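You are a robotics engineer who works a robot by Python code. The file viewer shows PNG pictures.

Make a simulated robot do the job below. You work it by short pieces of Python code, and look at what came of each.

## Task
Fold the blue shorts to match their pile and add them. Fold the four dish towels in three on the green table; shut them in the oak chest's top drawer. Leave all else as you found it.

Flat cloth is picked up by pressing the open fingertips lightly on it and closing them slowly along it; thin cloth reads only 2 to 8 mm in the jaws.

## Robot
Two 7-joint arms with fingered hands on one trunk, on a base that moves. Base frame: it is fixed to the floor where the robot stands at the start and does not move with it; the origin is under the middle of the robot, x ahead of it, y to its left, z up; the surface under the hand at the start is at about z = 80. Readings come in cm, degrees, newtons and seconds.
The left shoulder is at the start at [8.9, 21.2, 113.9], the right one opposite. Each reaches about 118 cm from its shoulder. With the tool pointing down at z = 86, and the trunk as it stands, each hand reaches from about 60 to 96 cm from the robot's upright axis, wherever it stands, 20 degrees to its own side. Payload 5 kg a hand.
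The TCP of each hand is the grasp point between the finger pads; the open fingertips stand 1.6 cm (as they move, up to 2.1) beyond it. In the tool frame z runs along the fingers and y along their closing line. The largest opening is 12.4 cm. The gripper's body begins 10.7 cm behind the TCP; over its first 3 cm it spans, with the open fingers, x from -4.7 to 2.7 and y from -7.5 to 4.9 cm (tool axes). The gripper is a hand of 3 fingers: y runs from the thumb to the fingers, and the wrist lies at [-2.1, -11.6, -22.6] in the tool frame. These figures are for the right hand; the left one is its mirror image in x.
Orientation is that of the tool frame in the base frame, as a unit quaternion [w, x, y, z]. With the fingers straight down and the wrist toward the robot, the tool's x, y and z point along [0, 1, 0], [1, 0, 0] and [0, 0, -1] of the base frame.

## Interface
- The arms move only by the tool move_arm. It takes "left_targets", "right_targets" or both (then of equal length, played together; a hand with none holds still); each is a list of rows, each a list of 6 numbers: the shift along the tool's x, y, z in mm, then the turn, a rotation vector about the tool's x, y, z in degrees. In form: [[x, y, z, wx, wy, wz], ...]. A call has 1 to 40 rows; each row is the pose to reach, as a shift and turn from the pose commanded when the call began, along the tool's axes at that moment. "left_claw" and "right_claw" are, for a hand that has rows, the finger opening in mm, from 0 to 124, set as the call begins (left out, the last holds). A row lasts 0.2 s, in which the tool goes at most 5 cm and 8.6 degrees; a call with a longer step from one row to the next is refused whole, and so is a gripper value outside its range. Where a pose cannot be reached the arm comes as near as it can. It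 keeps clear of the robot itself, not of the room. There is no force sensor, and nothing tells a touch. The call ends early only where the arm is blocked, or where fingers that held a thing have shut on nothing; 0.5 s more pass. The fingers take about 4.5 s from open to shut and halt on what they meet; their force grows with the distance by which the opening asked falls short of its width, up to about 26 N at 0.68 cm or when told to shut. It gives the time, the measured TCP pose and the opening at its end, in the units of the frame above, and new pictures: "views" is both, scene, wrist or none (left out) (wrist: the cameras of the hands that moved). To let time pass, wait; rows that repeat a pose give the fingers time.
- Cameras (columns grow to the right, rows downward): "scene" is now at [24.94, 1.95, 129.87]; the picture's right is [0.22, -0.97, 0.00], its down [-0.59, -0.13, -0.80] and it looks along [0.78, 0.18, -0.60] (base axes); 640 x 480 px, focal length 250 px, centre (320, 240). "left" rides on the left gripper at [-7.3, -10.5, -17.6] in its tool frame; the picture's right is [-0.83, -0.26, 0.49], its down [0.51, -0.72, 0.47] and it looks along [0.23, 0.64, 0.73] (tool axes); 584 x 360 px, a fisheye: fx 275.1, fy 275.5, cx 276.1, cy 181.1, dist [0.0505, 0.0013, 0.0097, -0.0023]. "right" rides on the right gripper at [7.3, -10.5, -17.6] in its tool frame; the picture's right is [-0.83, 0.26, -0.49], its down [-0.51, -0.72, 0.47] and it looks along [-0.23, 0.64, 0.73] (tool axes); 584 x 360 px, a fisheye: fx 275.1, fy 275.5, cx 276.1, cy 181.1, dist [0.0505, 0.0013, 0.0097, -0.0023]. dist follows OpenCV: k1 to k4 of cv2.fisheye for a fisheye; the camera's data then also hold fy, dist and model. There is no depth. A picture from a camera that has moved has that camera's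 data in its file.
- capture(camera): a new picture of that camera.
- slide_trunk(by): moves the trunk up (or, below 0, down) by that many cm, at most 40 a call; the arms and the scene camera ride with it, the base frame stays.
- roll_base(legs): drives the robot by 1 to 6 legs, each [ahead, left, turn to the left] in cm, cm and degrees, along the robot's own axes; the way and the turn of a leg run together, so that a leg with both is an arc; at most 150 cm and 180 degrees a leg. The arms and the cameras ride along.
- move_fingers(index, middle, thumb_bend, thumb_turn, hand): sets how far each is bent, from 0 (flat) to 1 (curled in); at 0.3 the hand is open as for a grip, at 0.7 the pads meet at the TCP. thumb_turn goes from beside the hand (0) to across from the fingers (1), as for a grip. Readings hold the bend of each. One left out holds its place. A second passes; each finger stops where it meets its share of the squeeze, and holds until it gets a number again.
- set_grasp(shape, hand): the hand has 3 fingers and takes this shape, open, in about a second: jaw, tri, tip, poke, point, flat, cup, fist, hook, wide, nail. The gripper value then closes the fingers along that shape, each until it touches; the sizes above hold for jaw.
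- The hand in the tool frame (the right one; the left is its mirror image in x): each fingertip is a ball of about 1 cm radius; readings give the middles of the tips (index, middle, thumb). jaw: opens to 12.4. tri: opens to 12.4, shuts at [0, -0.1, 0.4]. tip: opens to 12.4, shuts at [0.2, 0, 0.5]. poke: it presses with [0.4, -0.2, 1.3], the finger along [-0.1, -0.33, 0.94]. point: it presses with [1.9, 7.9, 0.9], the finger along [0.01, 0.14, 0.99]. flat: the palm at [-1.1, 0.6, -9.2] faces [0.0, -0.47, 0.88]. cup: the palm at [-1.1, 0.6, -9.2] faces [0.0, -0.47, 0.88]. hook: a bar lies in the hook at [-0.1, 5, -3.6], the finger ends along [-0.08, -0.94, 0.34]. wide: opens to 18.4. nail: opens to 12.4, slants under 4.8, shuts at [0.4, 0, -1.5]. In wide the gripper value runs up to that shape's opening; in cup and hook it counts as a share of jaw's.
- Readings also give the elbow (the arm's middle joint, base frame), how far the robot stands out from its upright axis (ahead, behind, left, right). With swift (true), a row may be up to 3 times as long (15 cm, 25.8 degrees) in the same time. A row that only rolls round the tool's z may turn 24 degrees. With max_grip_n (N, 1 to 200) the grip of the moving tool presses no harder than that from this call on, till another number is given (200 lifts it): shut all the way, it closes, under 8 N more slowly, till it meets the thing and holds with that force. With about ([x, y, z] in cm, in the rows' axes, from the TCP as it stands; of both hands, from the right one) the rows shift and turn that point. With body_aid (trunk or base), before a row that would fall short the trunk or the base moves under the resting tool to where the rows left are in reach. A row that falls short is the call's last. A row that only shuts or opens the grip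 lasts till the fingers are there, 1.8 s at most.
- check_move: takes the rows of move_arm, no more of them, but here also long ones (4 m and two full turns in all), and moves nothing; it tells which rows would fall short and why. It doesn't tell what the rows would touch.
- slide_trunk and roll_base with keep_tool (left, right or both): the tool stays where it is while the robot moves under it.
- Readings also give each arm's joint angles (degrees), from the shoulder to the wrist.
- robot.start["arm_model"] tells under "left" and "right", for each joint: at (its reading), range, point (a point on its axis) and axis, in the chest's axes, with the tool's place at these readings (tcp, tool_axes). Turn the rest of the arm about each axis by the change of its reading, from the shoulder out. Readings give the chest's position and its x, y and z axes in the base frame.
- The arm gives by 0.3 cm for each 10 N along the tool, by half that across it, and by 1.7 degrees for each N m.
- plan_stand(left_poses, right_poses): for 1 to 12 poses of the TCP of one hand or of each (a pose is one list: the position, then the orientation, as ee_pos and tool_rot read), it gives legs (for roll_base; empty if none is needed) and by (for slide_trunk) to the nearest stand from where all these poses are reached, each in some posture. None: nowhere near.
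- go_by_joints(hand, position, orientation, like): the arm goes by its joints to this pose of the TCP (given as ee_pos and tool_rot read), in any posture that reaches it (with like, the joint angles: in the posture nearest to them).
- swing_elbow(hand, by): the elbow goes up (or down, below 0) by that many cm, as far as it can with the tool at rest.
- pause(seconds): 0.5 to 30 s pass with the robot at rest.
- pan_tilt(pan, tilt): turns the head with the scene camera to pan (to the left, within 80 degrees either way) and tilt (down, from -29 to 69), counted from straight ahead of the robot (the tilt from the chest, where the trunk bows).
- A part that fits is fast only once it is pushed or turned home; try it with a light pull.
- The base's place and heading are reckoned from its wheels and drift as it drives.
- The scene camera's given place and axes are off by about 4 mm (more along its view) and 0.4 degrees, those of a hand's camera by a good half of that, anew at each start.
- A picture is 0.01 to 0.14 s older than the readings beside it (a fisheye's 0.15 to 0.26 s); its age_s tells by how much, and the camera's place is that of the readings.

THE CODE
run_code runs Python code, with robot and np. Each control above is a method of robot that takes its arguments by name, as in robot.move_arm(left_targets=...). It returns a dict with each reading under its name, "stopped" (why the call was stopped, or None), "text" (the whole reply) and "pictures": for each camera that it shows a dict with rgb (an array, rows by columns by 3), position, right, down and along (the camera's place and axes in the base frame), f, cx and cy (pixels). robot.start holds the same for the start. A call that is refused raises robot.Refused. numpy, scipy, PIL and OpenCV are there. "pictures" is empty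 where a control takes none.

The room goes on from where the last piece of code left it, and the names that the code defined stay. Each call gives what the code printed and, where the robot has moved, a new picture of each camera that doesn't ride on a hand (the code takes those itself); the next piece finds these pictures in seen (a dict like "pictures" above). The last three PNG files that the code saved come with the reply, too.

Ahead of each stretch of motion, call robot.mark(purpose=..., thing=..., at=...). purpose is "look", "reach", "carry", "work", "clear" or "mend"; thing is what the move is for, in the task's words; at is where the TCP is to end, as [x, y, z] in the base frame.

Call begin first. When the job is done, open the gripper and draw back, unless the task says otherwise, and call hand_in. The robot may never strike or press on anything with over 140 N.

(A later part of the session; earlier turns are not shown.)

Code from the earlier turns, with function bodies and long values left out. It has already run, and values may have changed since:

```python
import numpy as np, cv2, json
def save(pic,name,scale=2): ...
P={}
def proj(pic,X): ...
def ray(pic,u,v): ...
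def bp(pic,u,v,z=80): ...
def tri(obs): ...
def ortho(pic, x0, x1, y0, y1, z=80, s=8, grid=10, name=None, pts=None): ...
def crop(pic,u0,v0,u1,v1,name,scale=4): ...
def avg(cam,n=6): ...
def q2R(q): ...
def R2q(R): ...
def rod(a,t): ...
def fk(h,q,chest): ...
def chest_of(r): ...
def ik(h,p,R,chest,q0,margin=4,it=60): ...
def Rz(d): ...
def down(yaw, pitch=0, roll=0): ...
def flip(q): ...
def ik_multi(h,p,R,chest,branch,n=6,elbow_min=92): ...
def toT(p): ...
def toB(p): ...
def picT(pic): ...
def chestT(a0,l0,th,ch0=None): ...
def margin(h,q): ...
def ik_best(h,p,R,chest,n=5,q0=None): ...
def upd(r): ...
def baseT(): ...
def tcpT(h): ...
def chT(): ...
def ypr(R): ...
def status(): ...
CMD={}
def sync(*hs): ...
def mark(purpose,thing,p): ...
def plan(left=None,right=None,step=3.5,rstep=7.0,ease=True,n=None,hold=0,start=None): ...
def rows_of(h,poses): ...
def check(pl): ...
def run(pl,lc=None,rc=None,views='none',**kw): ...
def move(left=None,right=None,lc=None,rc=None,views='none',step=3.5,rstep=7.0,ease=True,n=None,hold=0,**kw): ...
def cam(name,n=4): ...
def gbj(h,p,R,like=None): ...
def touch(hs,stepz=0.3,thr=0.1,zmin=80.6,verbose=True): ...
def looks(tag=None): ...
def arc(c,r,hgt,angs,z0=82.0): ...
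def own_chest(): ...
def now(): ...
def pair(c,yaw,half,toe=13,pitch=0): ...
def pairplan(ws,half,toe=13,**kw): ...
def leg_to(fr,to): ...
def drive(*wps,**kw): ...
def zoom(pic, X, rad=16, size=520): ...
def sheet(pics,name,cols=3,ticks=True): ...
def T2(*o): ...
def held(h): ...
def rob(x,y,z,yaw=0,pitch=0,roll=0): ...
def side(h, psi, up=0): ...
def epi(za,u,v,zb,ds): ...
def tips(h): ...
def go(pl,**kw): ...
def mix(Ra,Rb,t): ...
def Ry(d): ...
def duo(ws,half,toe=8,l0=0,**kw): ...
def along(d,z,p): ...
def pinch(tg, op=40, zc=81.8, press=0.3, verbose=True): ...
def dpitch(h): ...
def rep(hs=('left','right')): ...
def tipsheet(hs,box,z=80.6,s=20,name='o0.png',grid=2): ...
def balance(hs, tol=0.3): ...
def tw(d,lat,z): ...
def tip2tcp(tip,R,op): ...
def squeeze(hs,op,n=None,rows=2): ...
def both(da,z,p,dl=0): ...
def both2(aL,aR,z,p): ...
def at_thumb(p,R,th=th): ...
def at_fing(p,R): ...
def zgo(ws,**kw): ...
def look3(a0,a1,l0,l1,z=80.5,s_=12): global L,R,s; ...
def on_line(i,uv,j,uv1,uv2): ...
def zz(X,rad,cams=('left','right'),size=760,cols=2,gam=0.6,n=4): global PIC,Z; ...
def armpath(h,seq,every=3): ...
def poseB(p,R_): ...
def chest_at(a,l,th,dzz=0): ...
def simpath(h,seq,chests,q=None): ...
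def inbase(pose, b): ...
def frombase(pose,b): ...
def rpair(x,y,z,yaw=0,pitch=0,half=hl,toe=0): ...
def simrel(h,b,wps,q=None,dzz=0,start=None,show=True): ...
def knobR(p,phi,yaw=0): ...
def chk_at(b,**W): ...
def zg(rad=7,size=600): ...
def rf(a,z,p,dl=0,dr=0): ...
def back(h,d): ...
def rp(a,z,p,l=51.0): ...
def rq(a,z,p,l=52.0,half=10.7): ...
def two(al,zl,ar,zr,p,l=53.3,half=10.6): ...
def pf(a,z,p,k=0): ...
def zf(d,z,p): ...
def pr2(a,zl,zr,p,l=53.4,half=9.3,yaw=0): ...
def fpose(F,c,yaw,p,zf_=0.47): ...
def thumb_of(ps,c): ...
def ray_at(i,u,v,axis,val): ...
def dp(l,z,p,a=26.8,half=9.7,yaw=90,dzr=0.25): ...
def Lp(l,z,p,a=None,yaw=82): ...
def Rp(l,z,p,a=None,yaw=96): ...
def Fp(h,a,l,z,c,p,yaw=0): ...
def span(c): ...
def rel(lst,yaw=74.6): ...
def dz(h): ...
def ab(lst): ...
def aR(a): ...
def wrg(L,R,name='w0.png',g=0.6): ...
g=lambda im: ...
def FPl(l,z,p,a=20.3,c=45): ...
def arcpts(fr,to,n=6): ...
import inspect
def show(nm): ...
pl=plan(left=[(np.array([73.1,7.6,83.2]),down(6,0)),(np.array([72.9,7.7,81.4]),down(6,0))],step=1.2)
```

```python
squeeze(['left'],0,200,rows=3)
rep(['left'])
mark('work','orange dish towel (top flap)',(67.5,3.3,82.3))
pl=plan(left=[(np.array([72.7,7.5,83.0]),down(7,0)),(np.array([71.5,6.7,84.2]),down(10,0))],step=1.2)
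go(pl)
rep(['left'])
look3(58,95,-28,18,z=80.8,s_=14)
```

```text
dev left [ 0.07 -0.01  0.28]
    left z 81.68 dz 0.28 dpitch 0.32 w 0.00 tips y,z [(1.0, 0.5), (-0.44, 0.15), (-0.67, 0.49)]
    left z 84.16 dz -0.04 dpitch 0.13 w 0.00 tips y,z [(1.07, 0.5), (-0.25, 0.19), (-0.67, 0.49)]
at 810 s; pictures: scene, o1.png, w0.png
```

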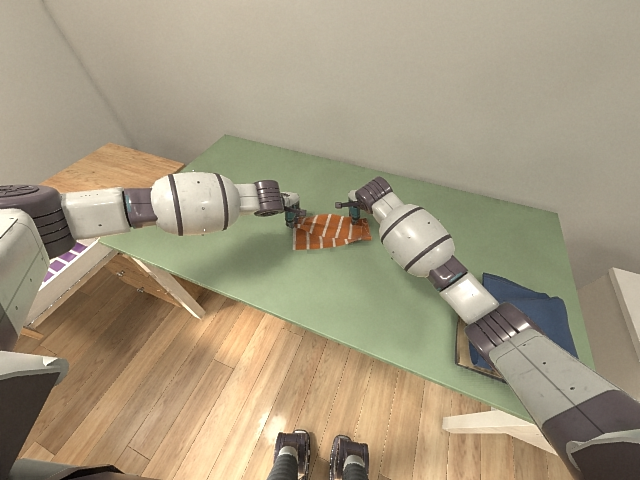

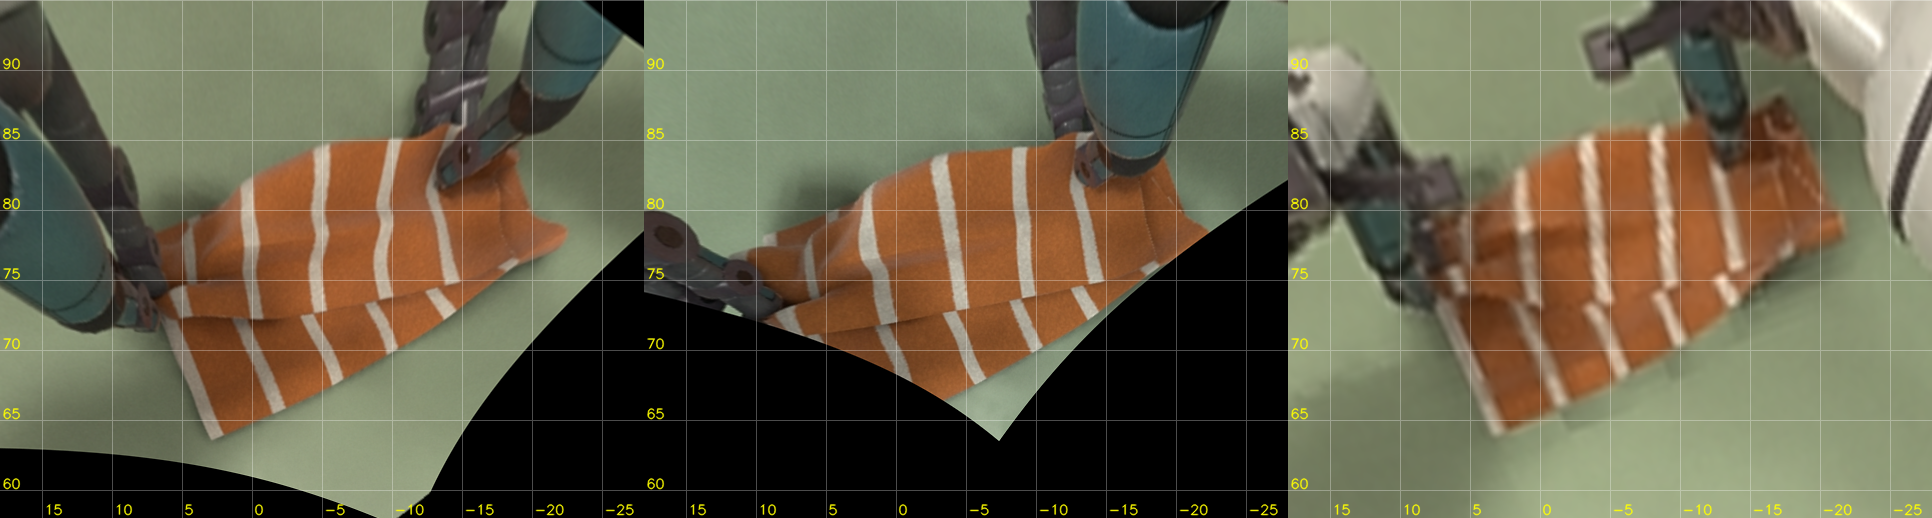

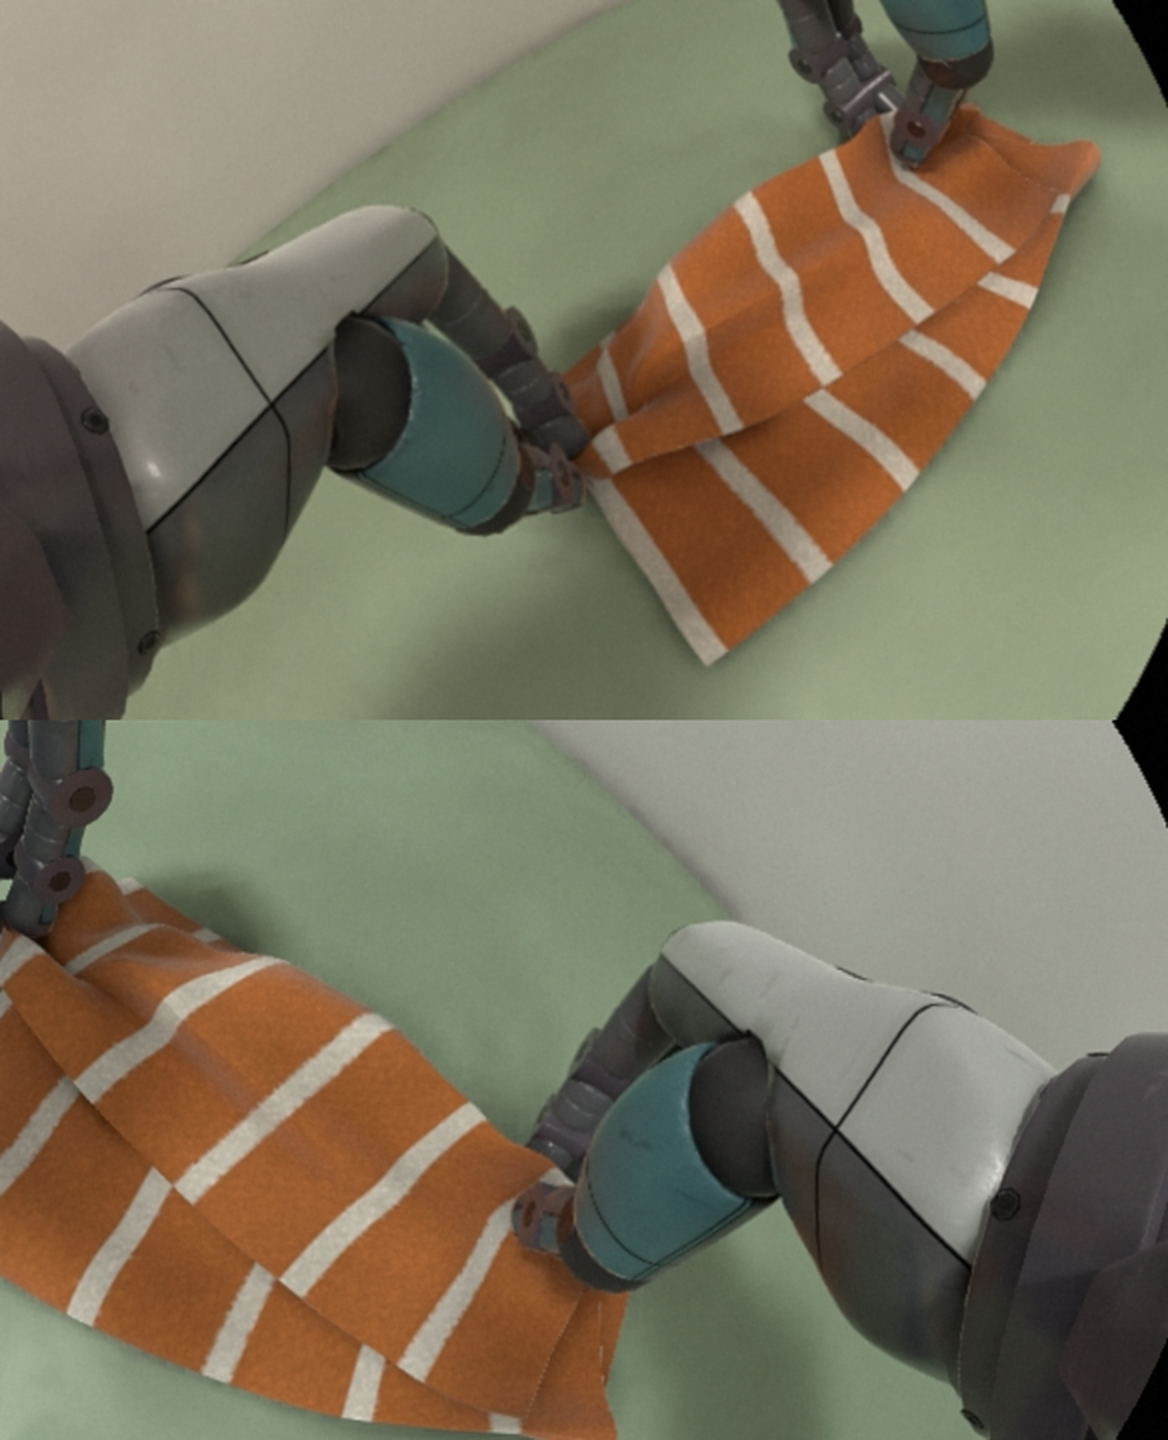

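```python
pl=plan(left=[(np.array([68.8,4.4,84.3]),down(15,0)),(np.array([66.9,2.8,83.5]),down(19,0)),(np.array([66.4,2.4,82.6]),down(20,0))],step=1.2)
go(pl)
rep(['left'])
look3(58,95,-28,18,z=80.8,s_=14)
```

```text
left z 82.61 dz 0.01 dpitch 0.00 w 0.00 tips y,z [(1.07, 0.5), (-0.25, 0.19), (-0.67, 0.49)]
at 812 s; pictures: scene, o1.png, w0.png
```

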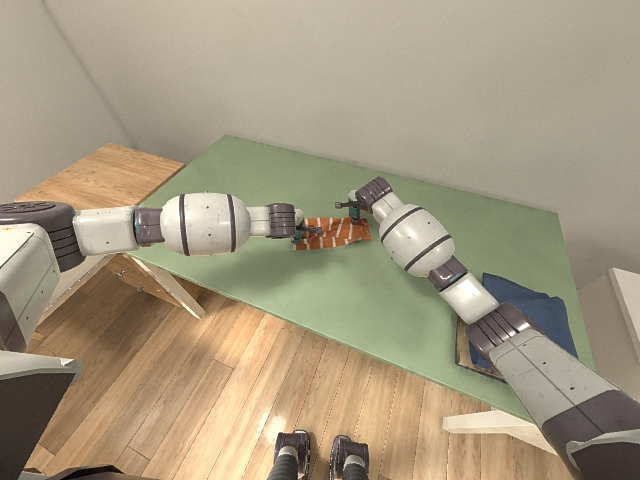

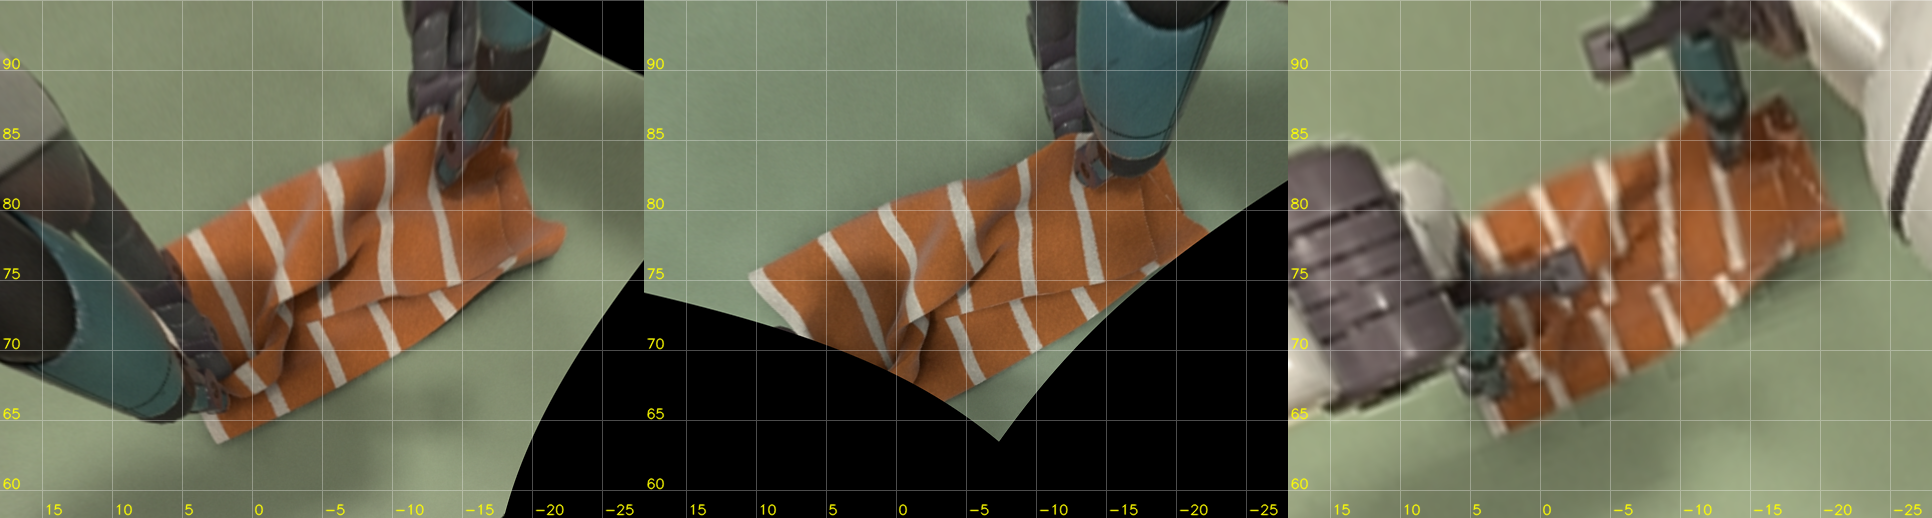

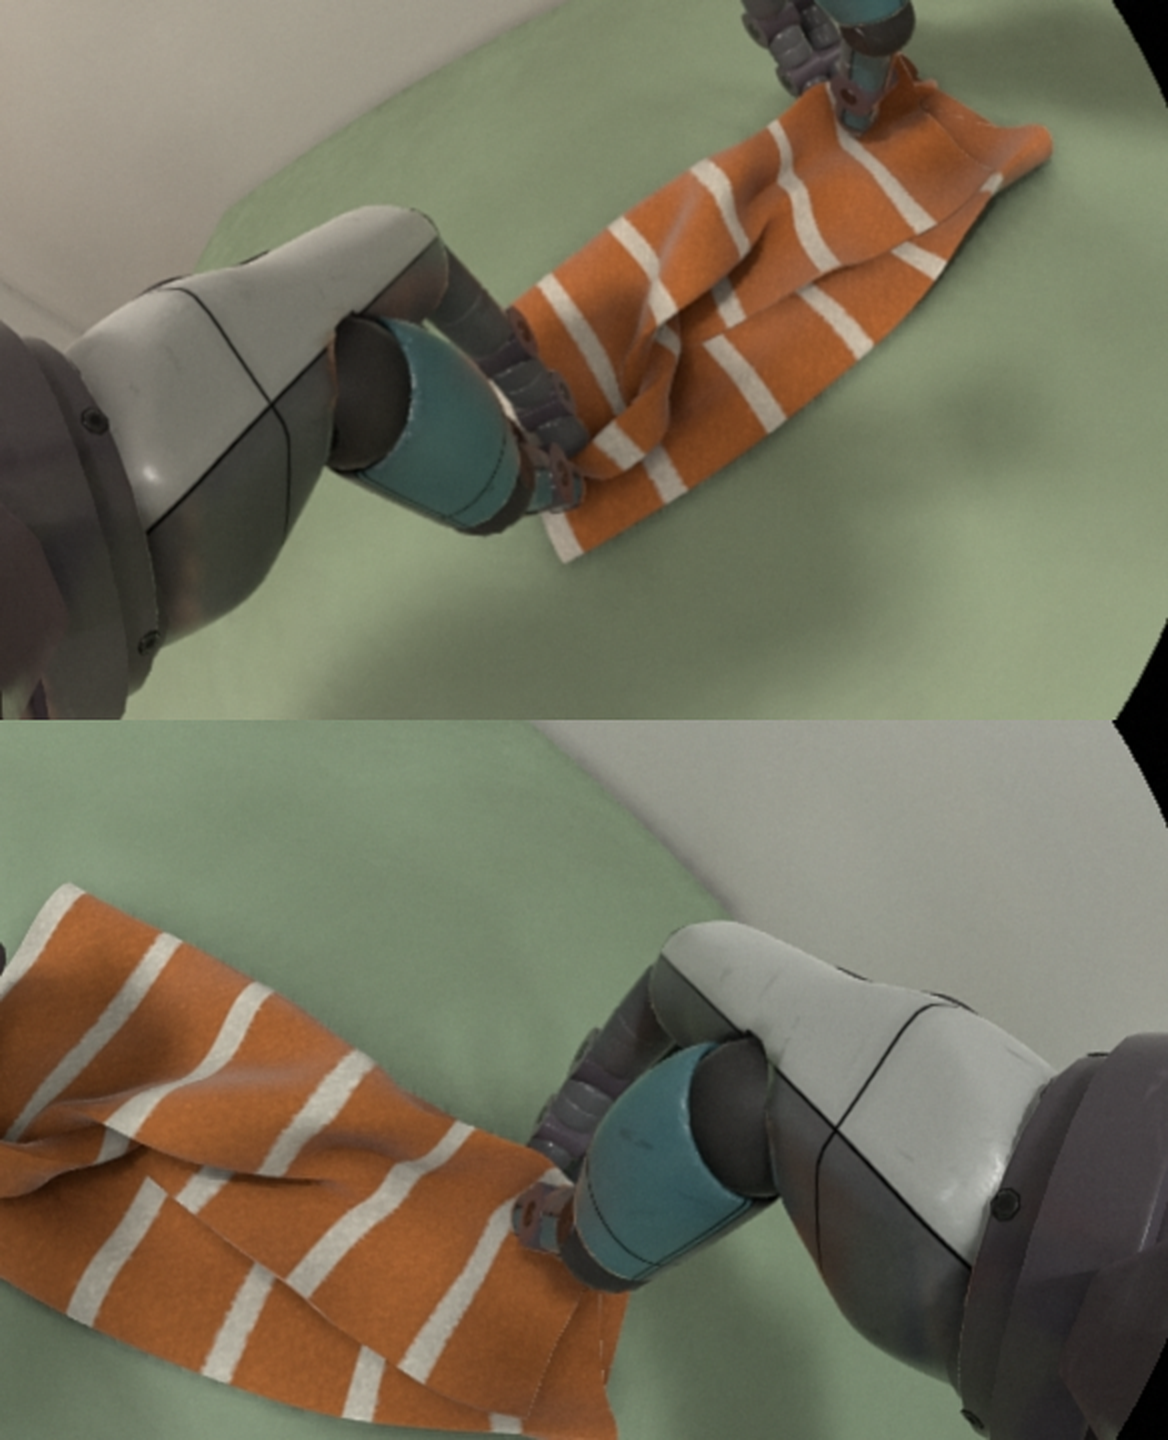

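```python
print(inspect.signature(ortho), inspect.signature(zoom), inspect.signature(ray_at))
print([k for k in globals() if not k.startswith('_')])
print(list(P.keys()))
from PIL import Image
Image.fromarray(robot.start['pictures']['scene']['rgb']).resize((1280,960),Image.LANCZOS).save('st.png')
```

```text
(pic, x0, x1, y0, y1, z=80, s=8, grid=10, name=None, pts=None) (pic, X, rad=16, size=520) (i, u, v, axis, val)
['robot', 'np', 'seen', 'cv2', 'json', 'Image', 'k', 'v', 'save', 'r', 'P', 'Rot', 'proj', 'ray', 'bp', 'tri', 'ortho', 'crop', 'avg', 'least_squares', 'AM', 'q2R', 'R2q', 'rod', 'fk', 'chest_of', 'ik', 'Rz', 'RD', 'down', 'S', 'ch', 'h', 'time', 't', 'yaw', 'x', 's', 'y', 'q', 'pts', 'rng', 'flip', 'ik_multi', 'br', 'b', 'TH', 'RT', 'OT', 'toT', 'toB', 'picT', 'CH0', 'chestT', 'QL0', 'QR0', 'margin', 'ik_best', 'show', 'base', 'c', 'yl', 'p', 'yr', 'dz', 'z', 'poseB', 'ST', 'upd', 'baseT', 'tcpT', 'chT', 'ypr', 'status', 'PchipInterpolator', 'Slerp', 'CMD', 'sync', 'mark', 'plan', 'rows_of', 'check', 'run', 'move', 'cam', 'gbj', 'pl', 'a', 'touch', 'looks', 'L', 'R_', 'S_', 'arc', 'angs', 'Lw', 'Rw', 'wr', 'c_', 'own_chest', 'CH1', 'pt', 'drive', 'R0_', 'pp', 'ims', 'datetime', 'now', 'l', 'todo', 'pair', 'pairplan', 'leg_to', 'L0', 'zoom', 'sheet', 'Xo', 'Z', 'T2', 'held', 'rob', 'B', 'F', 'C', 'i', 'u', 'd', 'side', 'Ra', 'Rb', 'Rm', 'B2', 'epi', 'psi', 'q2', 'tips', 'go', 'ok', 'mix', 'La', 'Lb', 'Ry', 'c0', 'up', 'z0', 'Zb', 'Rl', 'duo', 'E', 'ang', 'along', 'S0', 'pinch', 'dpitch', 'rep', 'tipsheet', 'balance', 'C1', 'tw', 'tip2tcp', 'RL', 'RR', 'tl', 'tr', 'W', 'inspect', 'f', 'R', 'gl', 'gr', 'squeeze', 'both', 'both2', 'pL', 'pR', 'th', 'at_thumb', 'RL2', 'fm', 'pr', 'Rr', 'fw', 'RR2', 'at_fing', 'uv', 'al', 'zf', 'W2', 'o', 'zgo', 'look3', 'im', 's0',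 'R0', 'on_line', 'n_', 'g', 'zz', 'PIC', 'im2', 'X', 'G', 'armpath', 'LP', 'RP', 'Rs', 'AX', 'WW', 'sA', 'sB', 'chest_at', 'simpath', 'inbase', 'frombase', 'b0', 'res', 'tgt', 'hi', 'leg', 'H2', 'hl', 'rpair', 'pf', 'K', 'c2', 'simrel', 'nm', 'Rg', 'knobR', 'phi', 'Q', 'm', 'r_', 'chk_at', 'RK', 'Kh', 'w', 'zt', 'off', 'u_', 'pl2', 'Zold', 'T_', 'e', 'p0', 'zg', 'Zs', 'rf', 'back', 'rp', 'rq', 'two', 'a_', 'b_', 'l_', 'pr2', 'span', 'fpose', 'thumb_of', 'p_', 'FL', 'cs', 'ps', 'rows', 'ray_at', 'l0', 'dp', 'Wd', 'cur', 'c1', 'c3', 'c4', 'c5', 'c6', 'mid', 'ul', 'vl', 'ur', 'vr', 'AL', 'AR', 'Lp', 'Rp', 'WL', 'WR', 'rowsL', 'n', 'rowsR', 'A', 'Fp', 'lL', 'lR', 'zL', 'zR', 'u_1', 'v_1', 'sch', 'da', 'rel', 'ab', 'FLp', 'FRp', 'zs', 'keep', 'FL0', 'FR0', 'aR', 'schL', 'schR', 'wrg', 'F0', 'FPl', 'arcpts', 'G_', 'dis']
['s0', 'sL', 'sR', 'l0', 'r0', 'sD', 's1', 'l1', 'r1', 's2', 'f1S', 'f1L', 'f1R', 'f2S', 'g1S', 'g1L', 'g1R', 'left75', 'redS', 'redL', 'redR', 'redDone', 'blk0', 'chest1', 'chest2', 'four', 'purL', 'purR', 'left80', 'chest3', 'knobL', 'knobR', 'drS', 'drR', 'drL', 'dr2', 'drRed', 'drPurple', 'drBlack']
at 812 s; pictures: st.png
```

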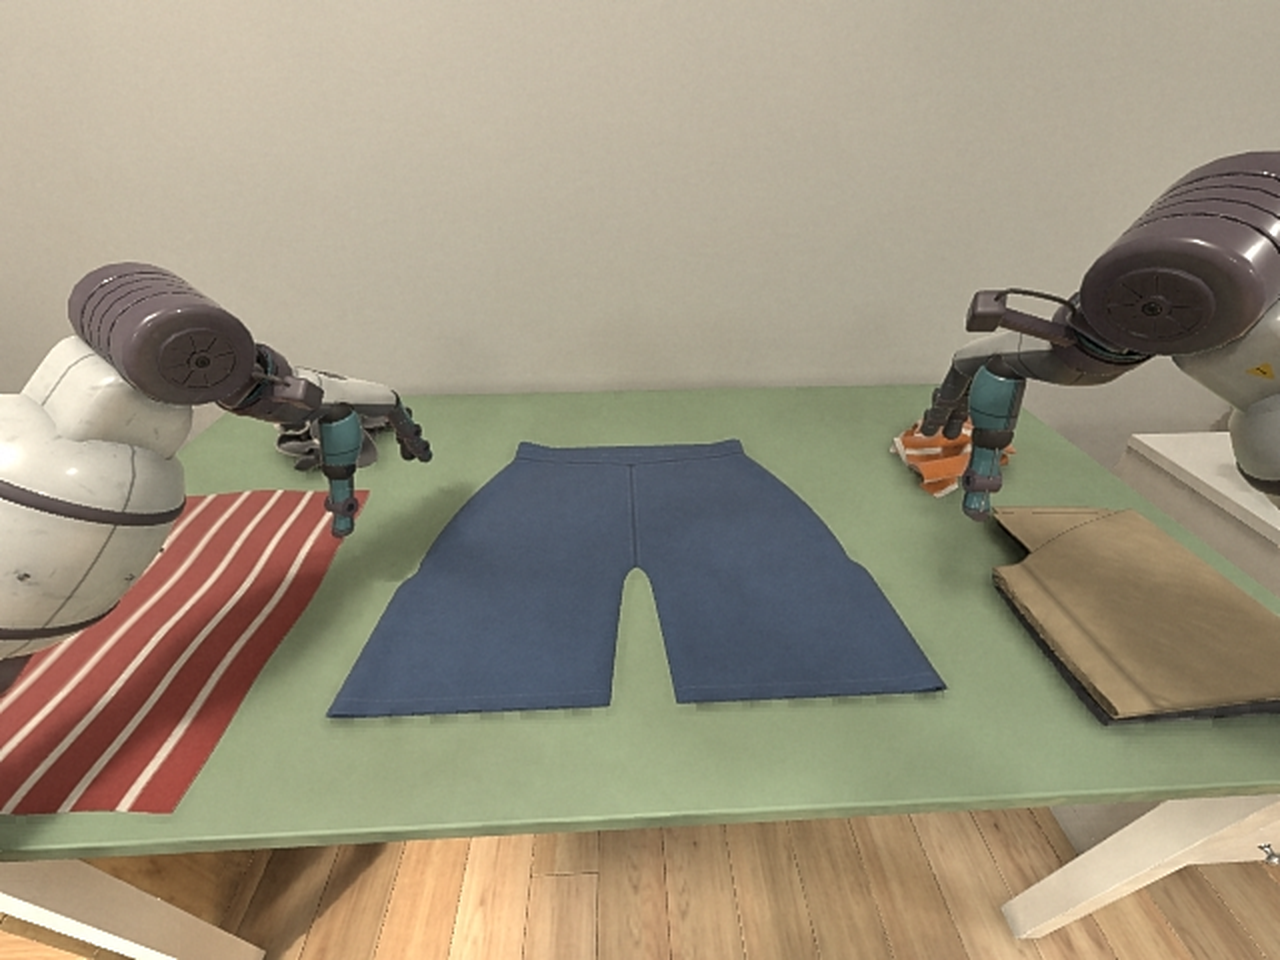

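```python
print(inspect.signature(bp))
try:
    A_=bp(P['s0'],90,406,80.3); B_=bp(P['s0'],184,245,80.3)
    print(A_,B_,np.linalg.norm(A_-B_))
except Exception as e: print(e)
Image.fromarray(ortho(P['four'],35,125,-90,80,z=80.5,s=7)).save('four.png')
```

```text
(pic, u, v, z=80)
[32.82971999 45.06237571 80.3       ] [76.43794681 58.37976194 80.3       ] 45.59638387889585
at 812 s; pictures: four.png
```

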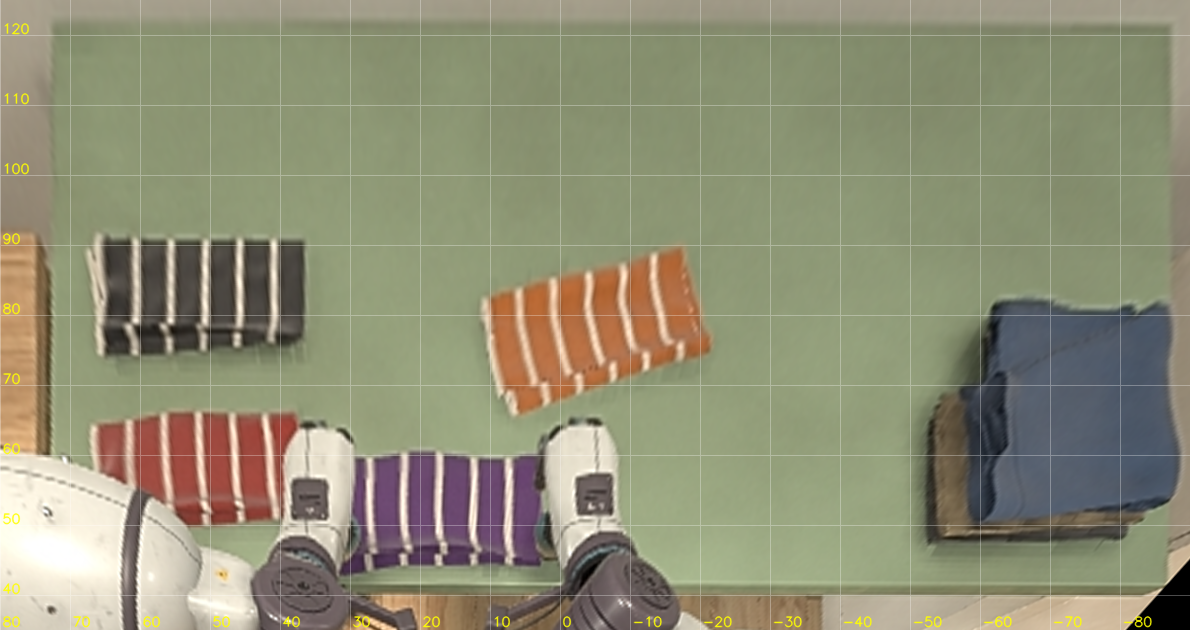

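```python
mark('clear','orange dish towel (top flap)',(66.3,2.4,83.5))
pl=plan(left=[(np.array([66.2,2.4,82.7]),down(20,0)),(np.array([66.3,2.5,83.3]),down(20,0))],n=4)
go(pl,lc=44)
mark('reach','orange dish towel',(75.6,3.6,81.25))
pl=plan(left=[(np.array([67.5,2.8,85.3]),down(19,0)),(np.array([73.5,3.4,85.5]),down(14,0)),(np.array([75.6,3.6,83.8]),down(13,1))],
        right=[(np.array([83.2,-13.4,82.5]),down(23,0)),(np.array([83.2,-13.4,82.5]),down(27,0)),(np.array([83.2,-13.4,82.5]),down(28,0))],step=2.2)
go(pl)
rep(); print(tips('left'))
look3(58,95,-28,18,z=80.8,s_=14)
```

```text
left z 83.79 dz -0.01 dpitch 0.04 w 4.35 tips y,z [(3.15, 0.53), (3.19, 0.49), (-3.3, 0.39)]
    right z 82.55 dz 0.05 dpitch -0.06 w 0.63 tips y,z [(1.15, 0.43), (1.0, 0.52), (-0.97, 0.24)]
[[78.84331589  3.55433293 83.31970543]
 [78.35324041  5.83266789 83.35310996]
 [72.3965917   2.79287014 83.34023747]]
at 815 s; pictures: scene, o1.png, w0.png
```

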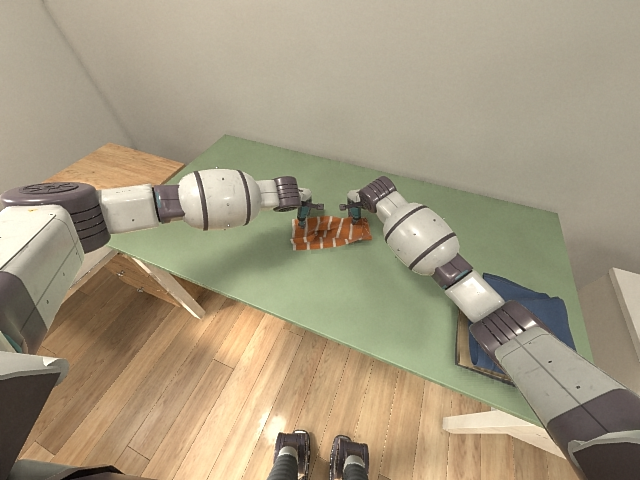

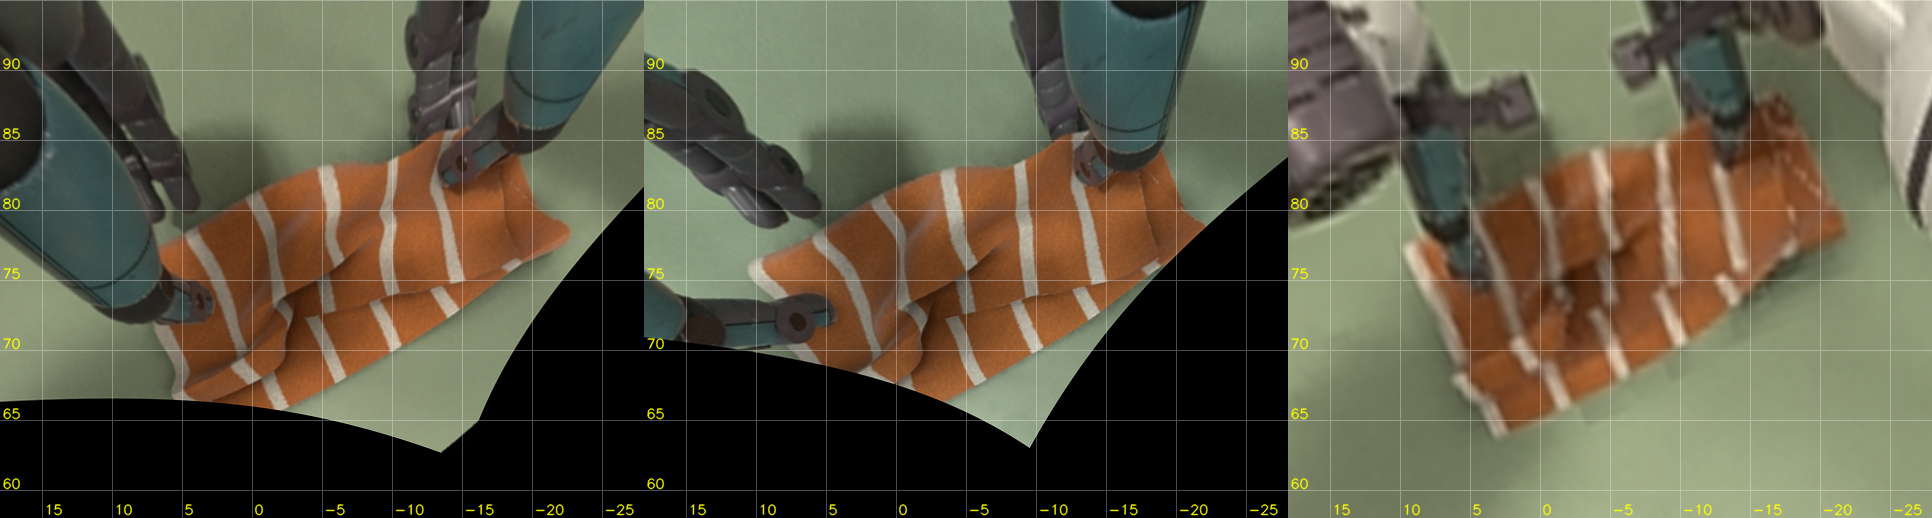

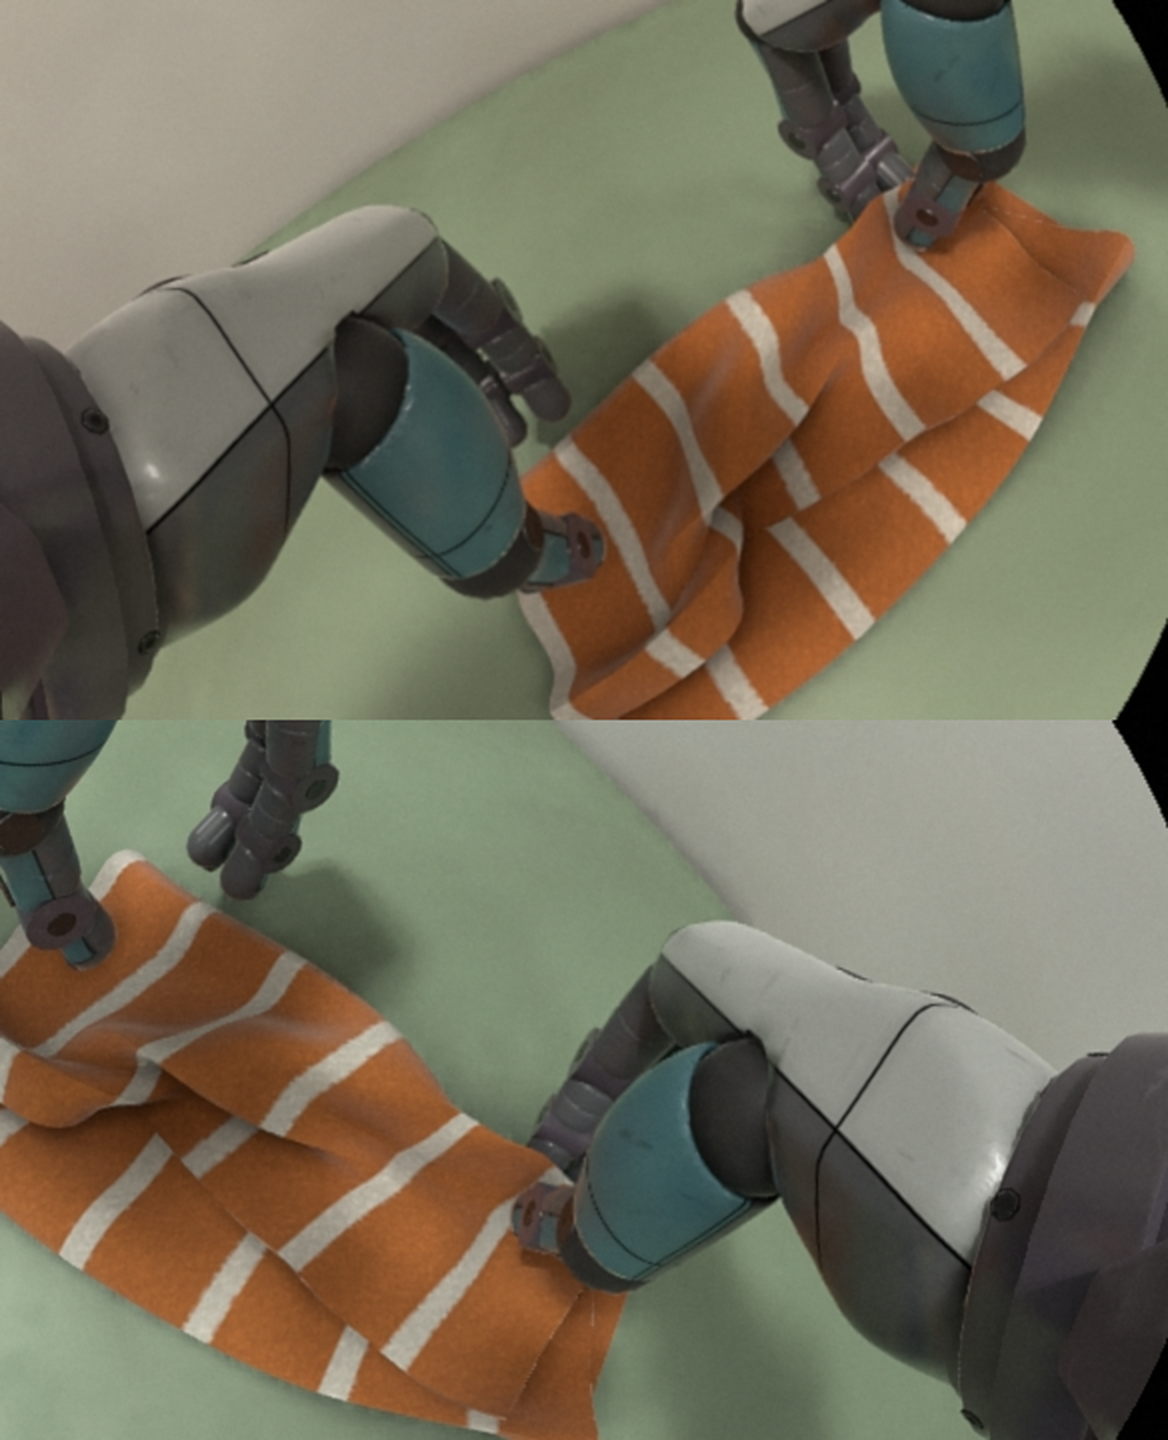

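```python
print(ab([((564,444),(205,906)),((645,367),(295,955)),((739,294),(386,1027))]))
```

```text
[76.9  2.9 83.7] [[-1.1, -1.4], [-1.1, 1.6]]
[78.7 -1.2 84.4] [[-1.5, -2.0], [-1.6, 2.1]]
[79.8 -5.5 85.1] [[-1.2, -1.4], [-1.2, 1.7]]
None
at 815 s; pictures: none, as the robot has not moved
```

```python
pl=plan(left=[(np.array([76.1,3.5,82.8]),down(13,1)),(np.array([76.05,3.5,81.3]),down(13,1.5))],step=1.0)
go(pl)
rep(['left']); print(tips('left'))
pl=plan(left=[(np.array([75.1,3.25,81.25]),down(13,1.5))],n=4,ease=False,hold=1)
go(pl,lc=24)
rep(['left']); print(tips('left'))
zz([np.array([75,3.3,81.5])]*2,8,cams=('left','right'),size=760)
```

```text
dev left [ 0.02 -0.13  0.39]
    left z 81.69 dz 0.39 dpitch -0.46 w 4.39 tips y,z [(3.15, 0.53), (3.19, 0.49), (-3.23, 0.25)]
[[79.32377591  3.33995435 81.21970543]
 [78.83370043  5.61828931 81.25310996]
 [72.92450084  2.67213175 81.38123426]]
  dev left [ 0.02 -0.12  0.23]
    left z 81.48 dz 0.23 dpitch -0.20 w 1.93 tips y,z [(1.21, 0.34), (1.51, 0.38), (-1.32, 0.05)]
[[76.50124271  2.55709008 81.16991076]
 [76.22742978  5.06008995 81.1296852 ]
 [73.85663987  2.73269783 81.40042698]]
at 818 s; pictures: scene, z.png
```

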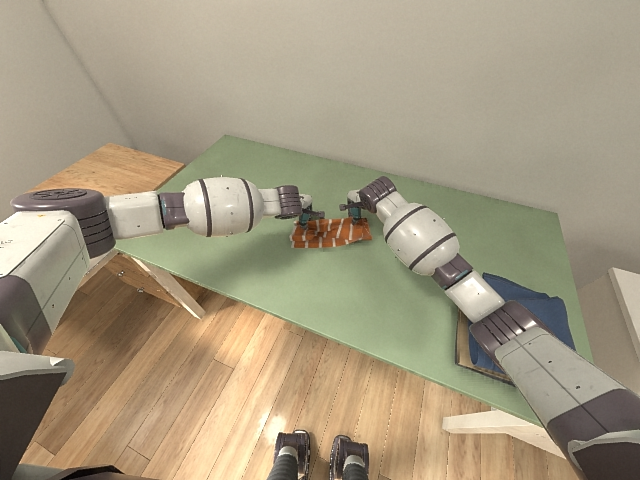

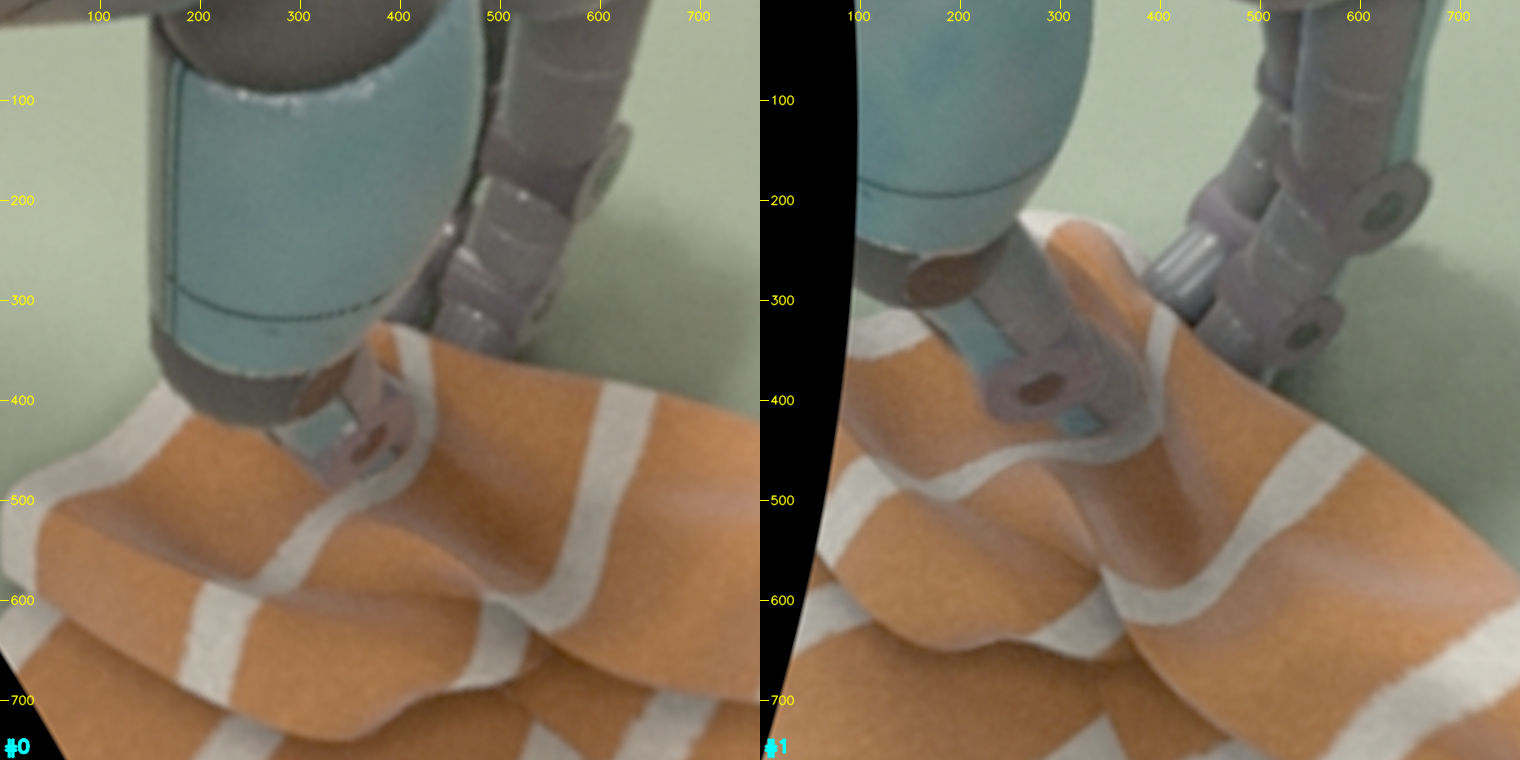

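```python
squeeze(['left'],0,200)
rep(['left'])
pL=CMD['left'][0].copy(); pR=CMD['right'][0].copy()
print(pL,pR,np.linalg.norm((pL-pR)[:2]))
mark('carry','orange dish towel',(75.2,3.4,87.5))
pl=plan(left=[(np.array([75.1,3.5,87.3]),down(14,1))],right=[(np.array([83.0,-13.5,87.6]),down(29,0))],step=1.5)
go(pl)
rep()
look3(58,95,-28,18,z=80.8,s_=14)
```

```text
dev left [ 0.07 -0.13  0.27]
    left z 81.52 dz 0.27 dpitch 0.11 w 0.72 tips y,z [(0.88, 0.4), (1.1, 0.34), (-1.11, 0.09)]
[75.1   3.25 81.25] [ 83.2 -13.4  82.5] 18.51573655029689
    left z 87.27 dz -0.03 dpitch 0.20 w 0.09 tips y,z [(0.87, 0.45), (0.6, 0.35), (-1.14, 0.36)]
    right z 87.62 dz 0.02 dpitch 0.15 w 0.63 tips y,z [(1.15, 0.43), (0.95, 0.42), (-0.97, 0.24)]
at 822 s; pictures: scene, o1.png, w0.png
```

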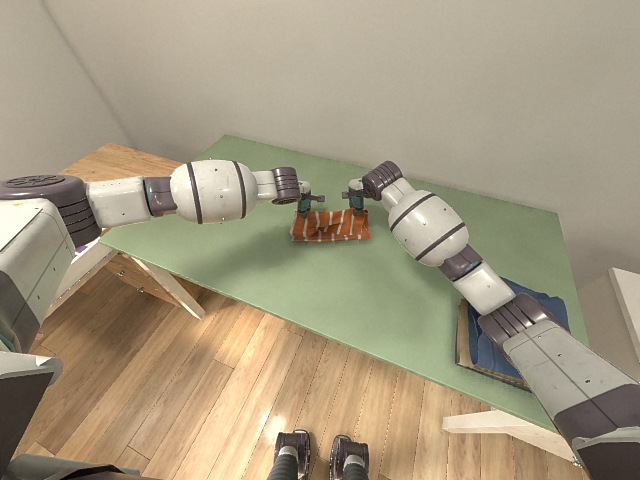

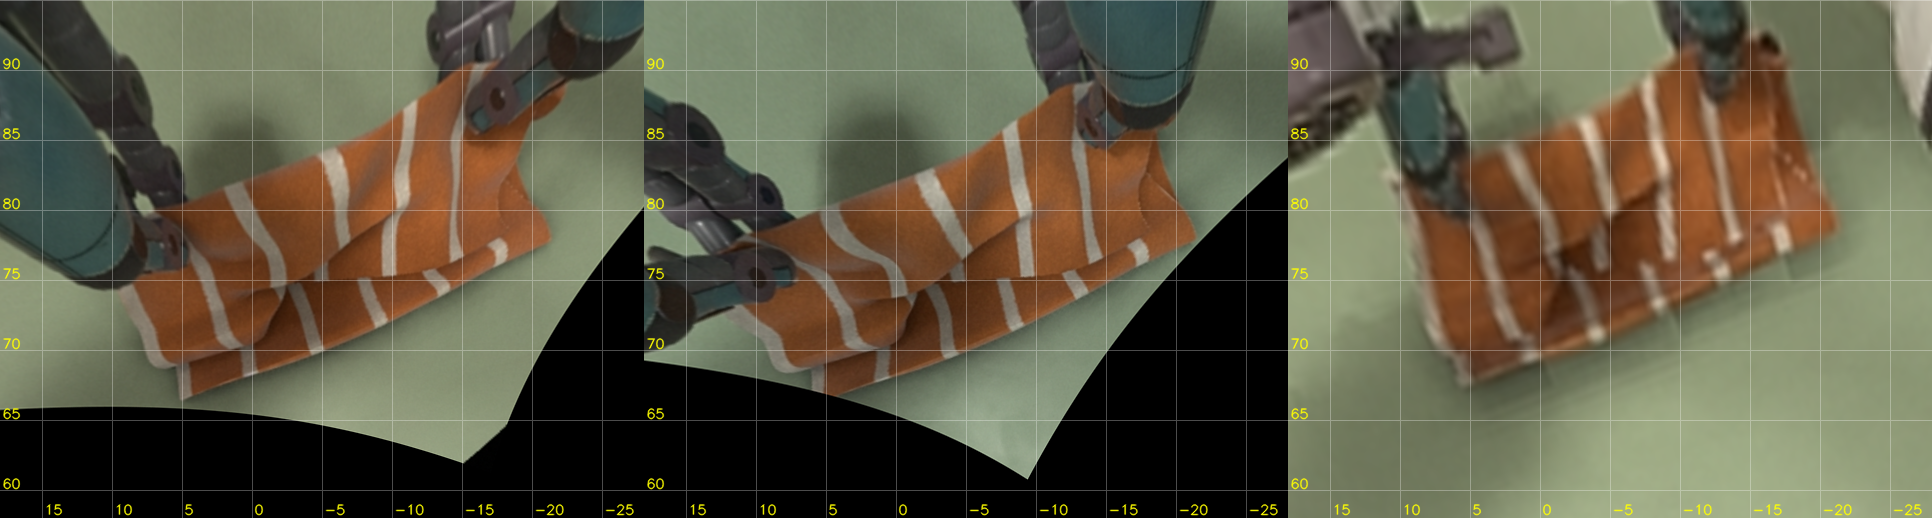

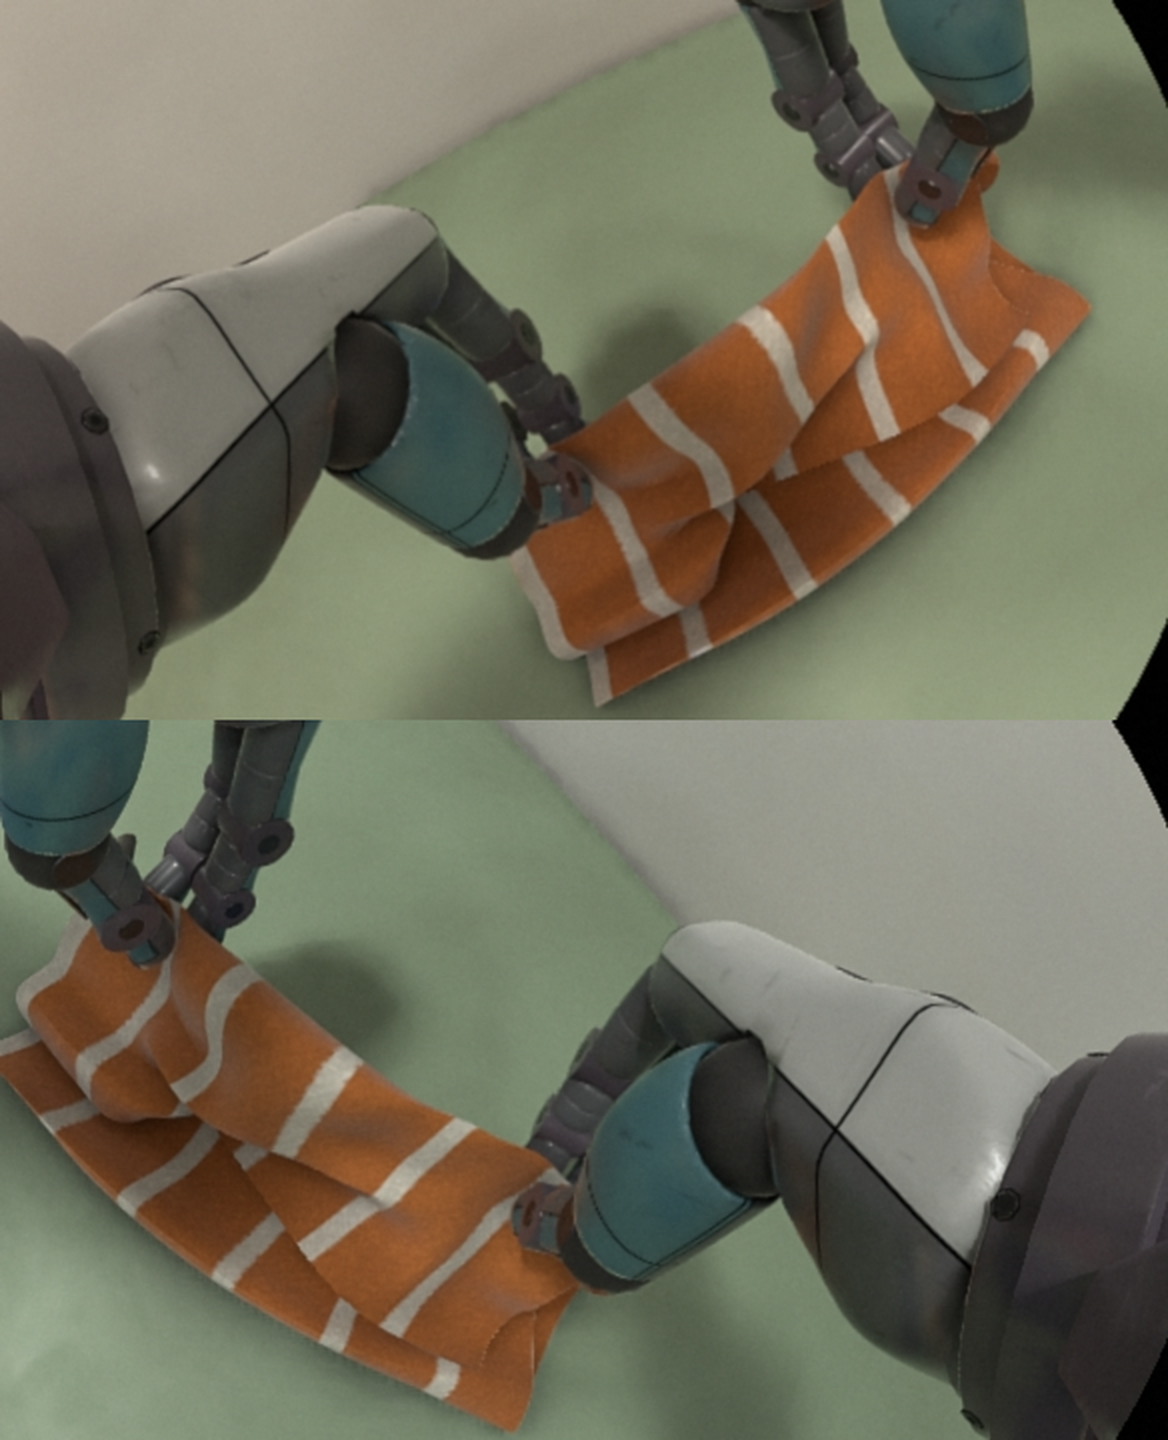

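```python
pl=plan(left=[(np.array([74.2,3.3,92.0]),down(14,1))],right=[(np.array([82.0,-14.0,92.3]),down(29,0))],step=1.5)
go(pl)
rep()
look3(58,95,-28,18,z=84,s_=14)
```

```text
left z 91.97 dz -0.03 dpitch 0.35 w 0.00 tips y,z [(0.83, 0.61), (0.34, 0.25), (-0.86, 0.22)]
    right z 92.22 dz -0.08 dpitch 0.11 w 0.62 tips y,z [(1.15, 0.43), (1.06, 0.53), (-0.97, 0.24)]
at 824 s; pictures: scene, o1.png, w0.png
```

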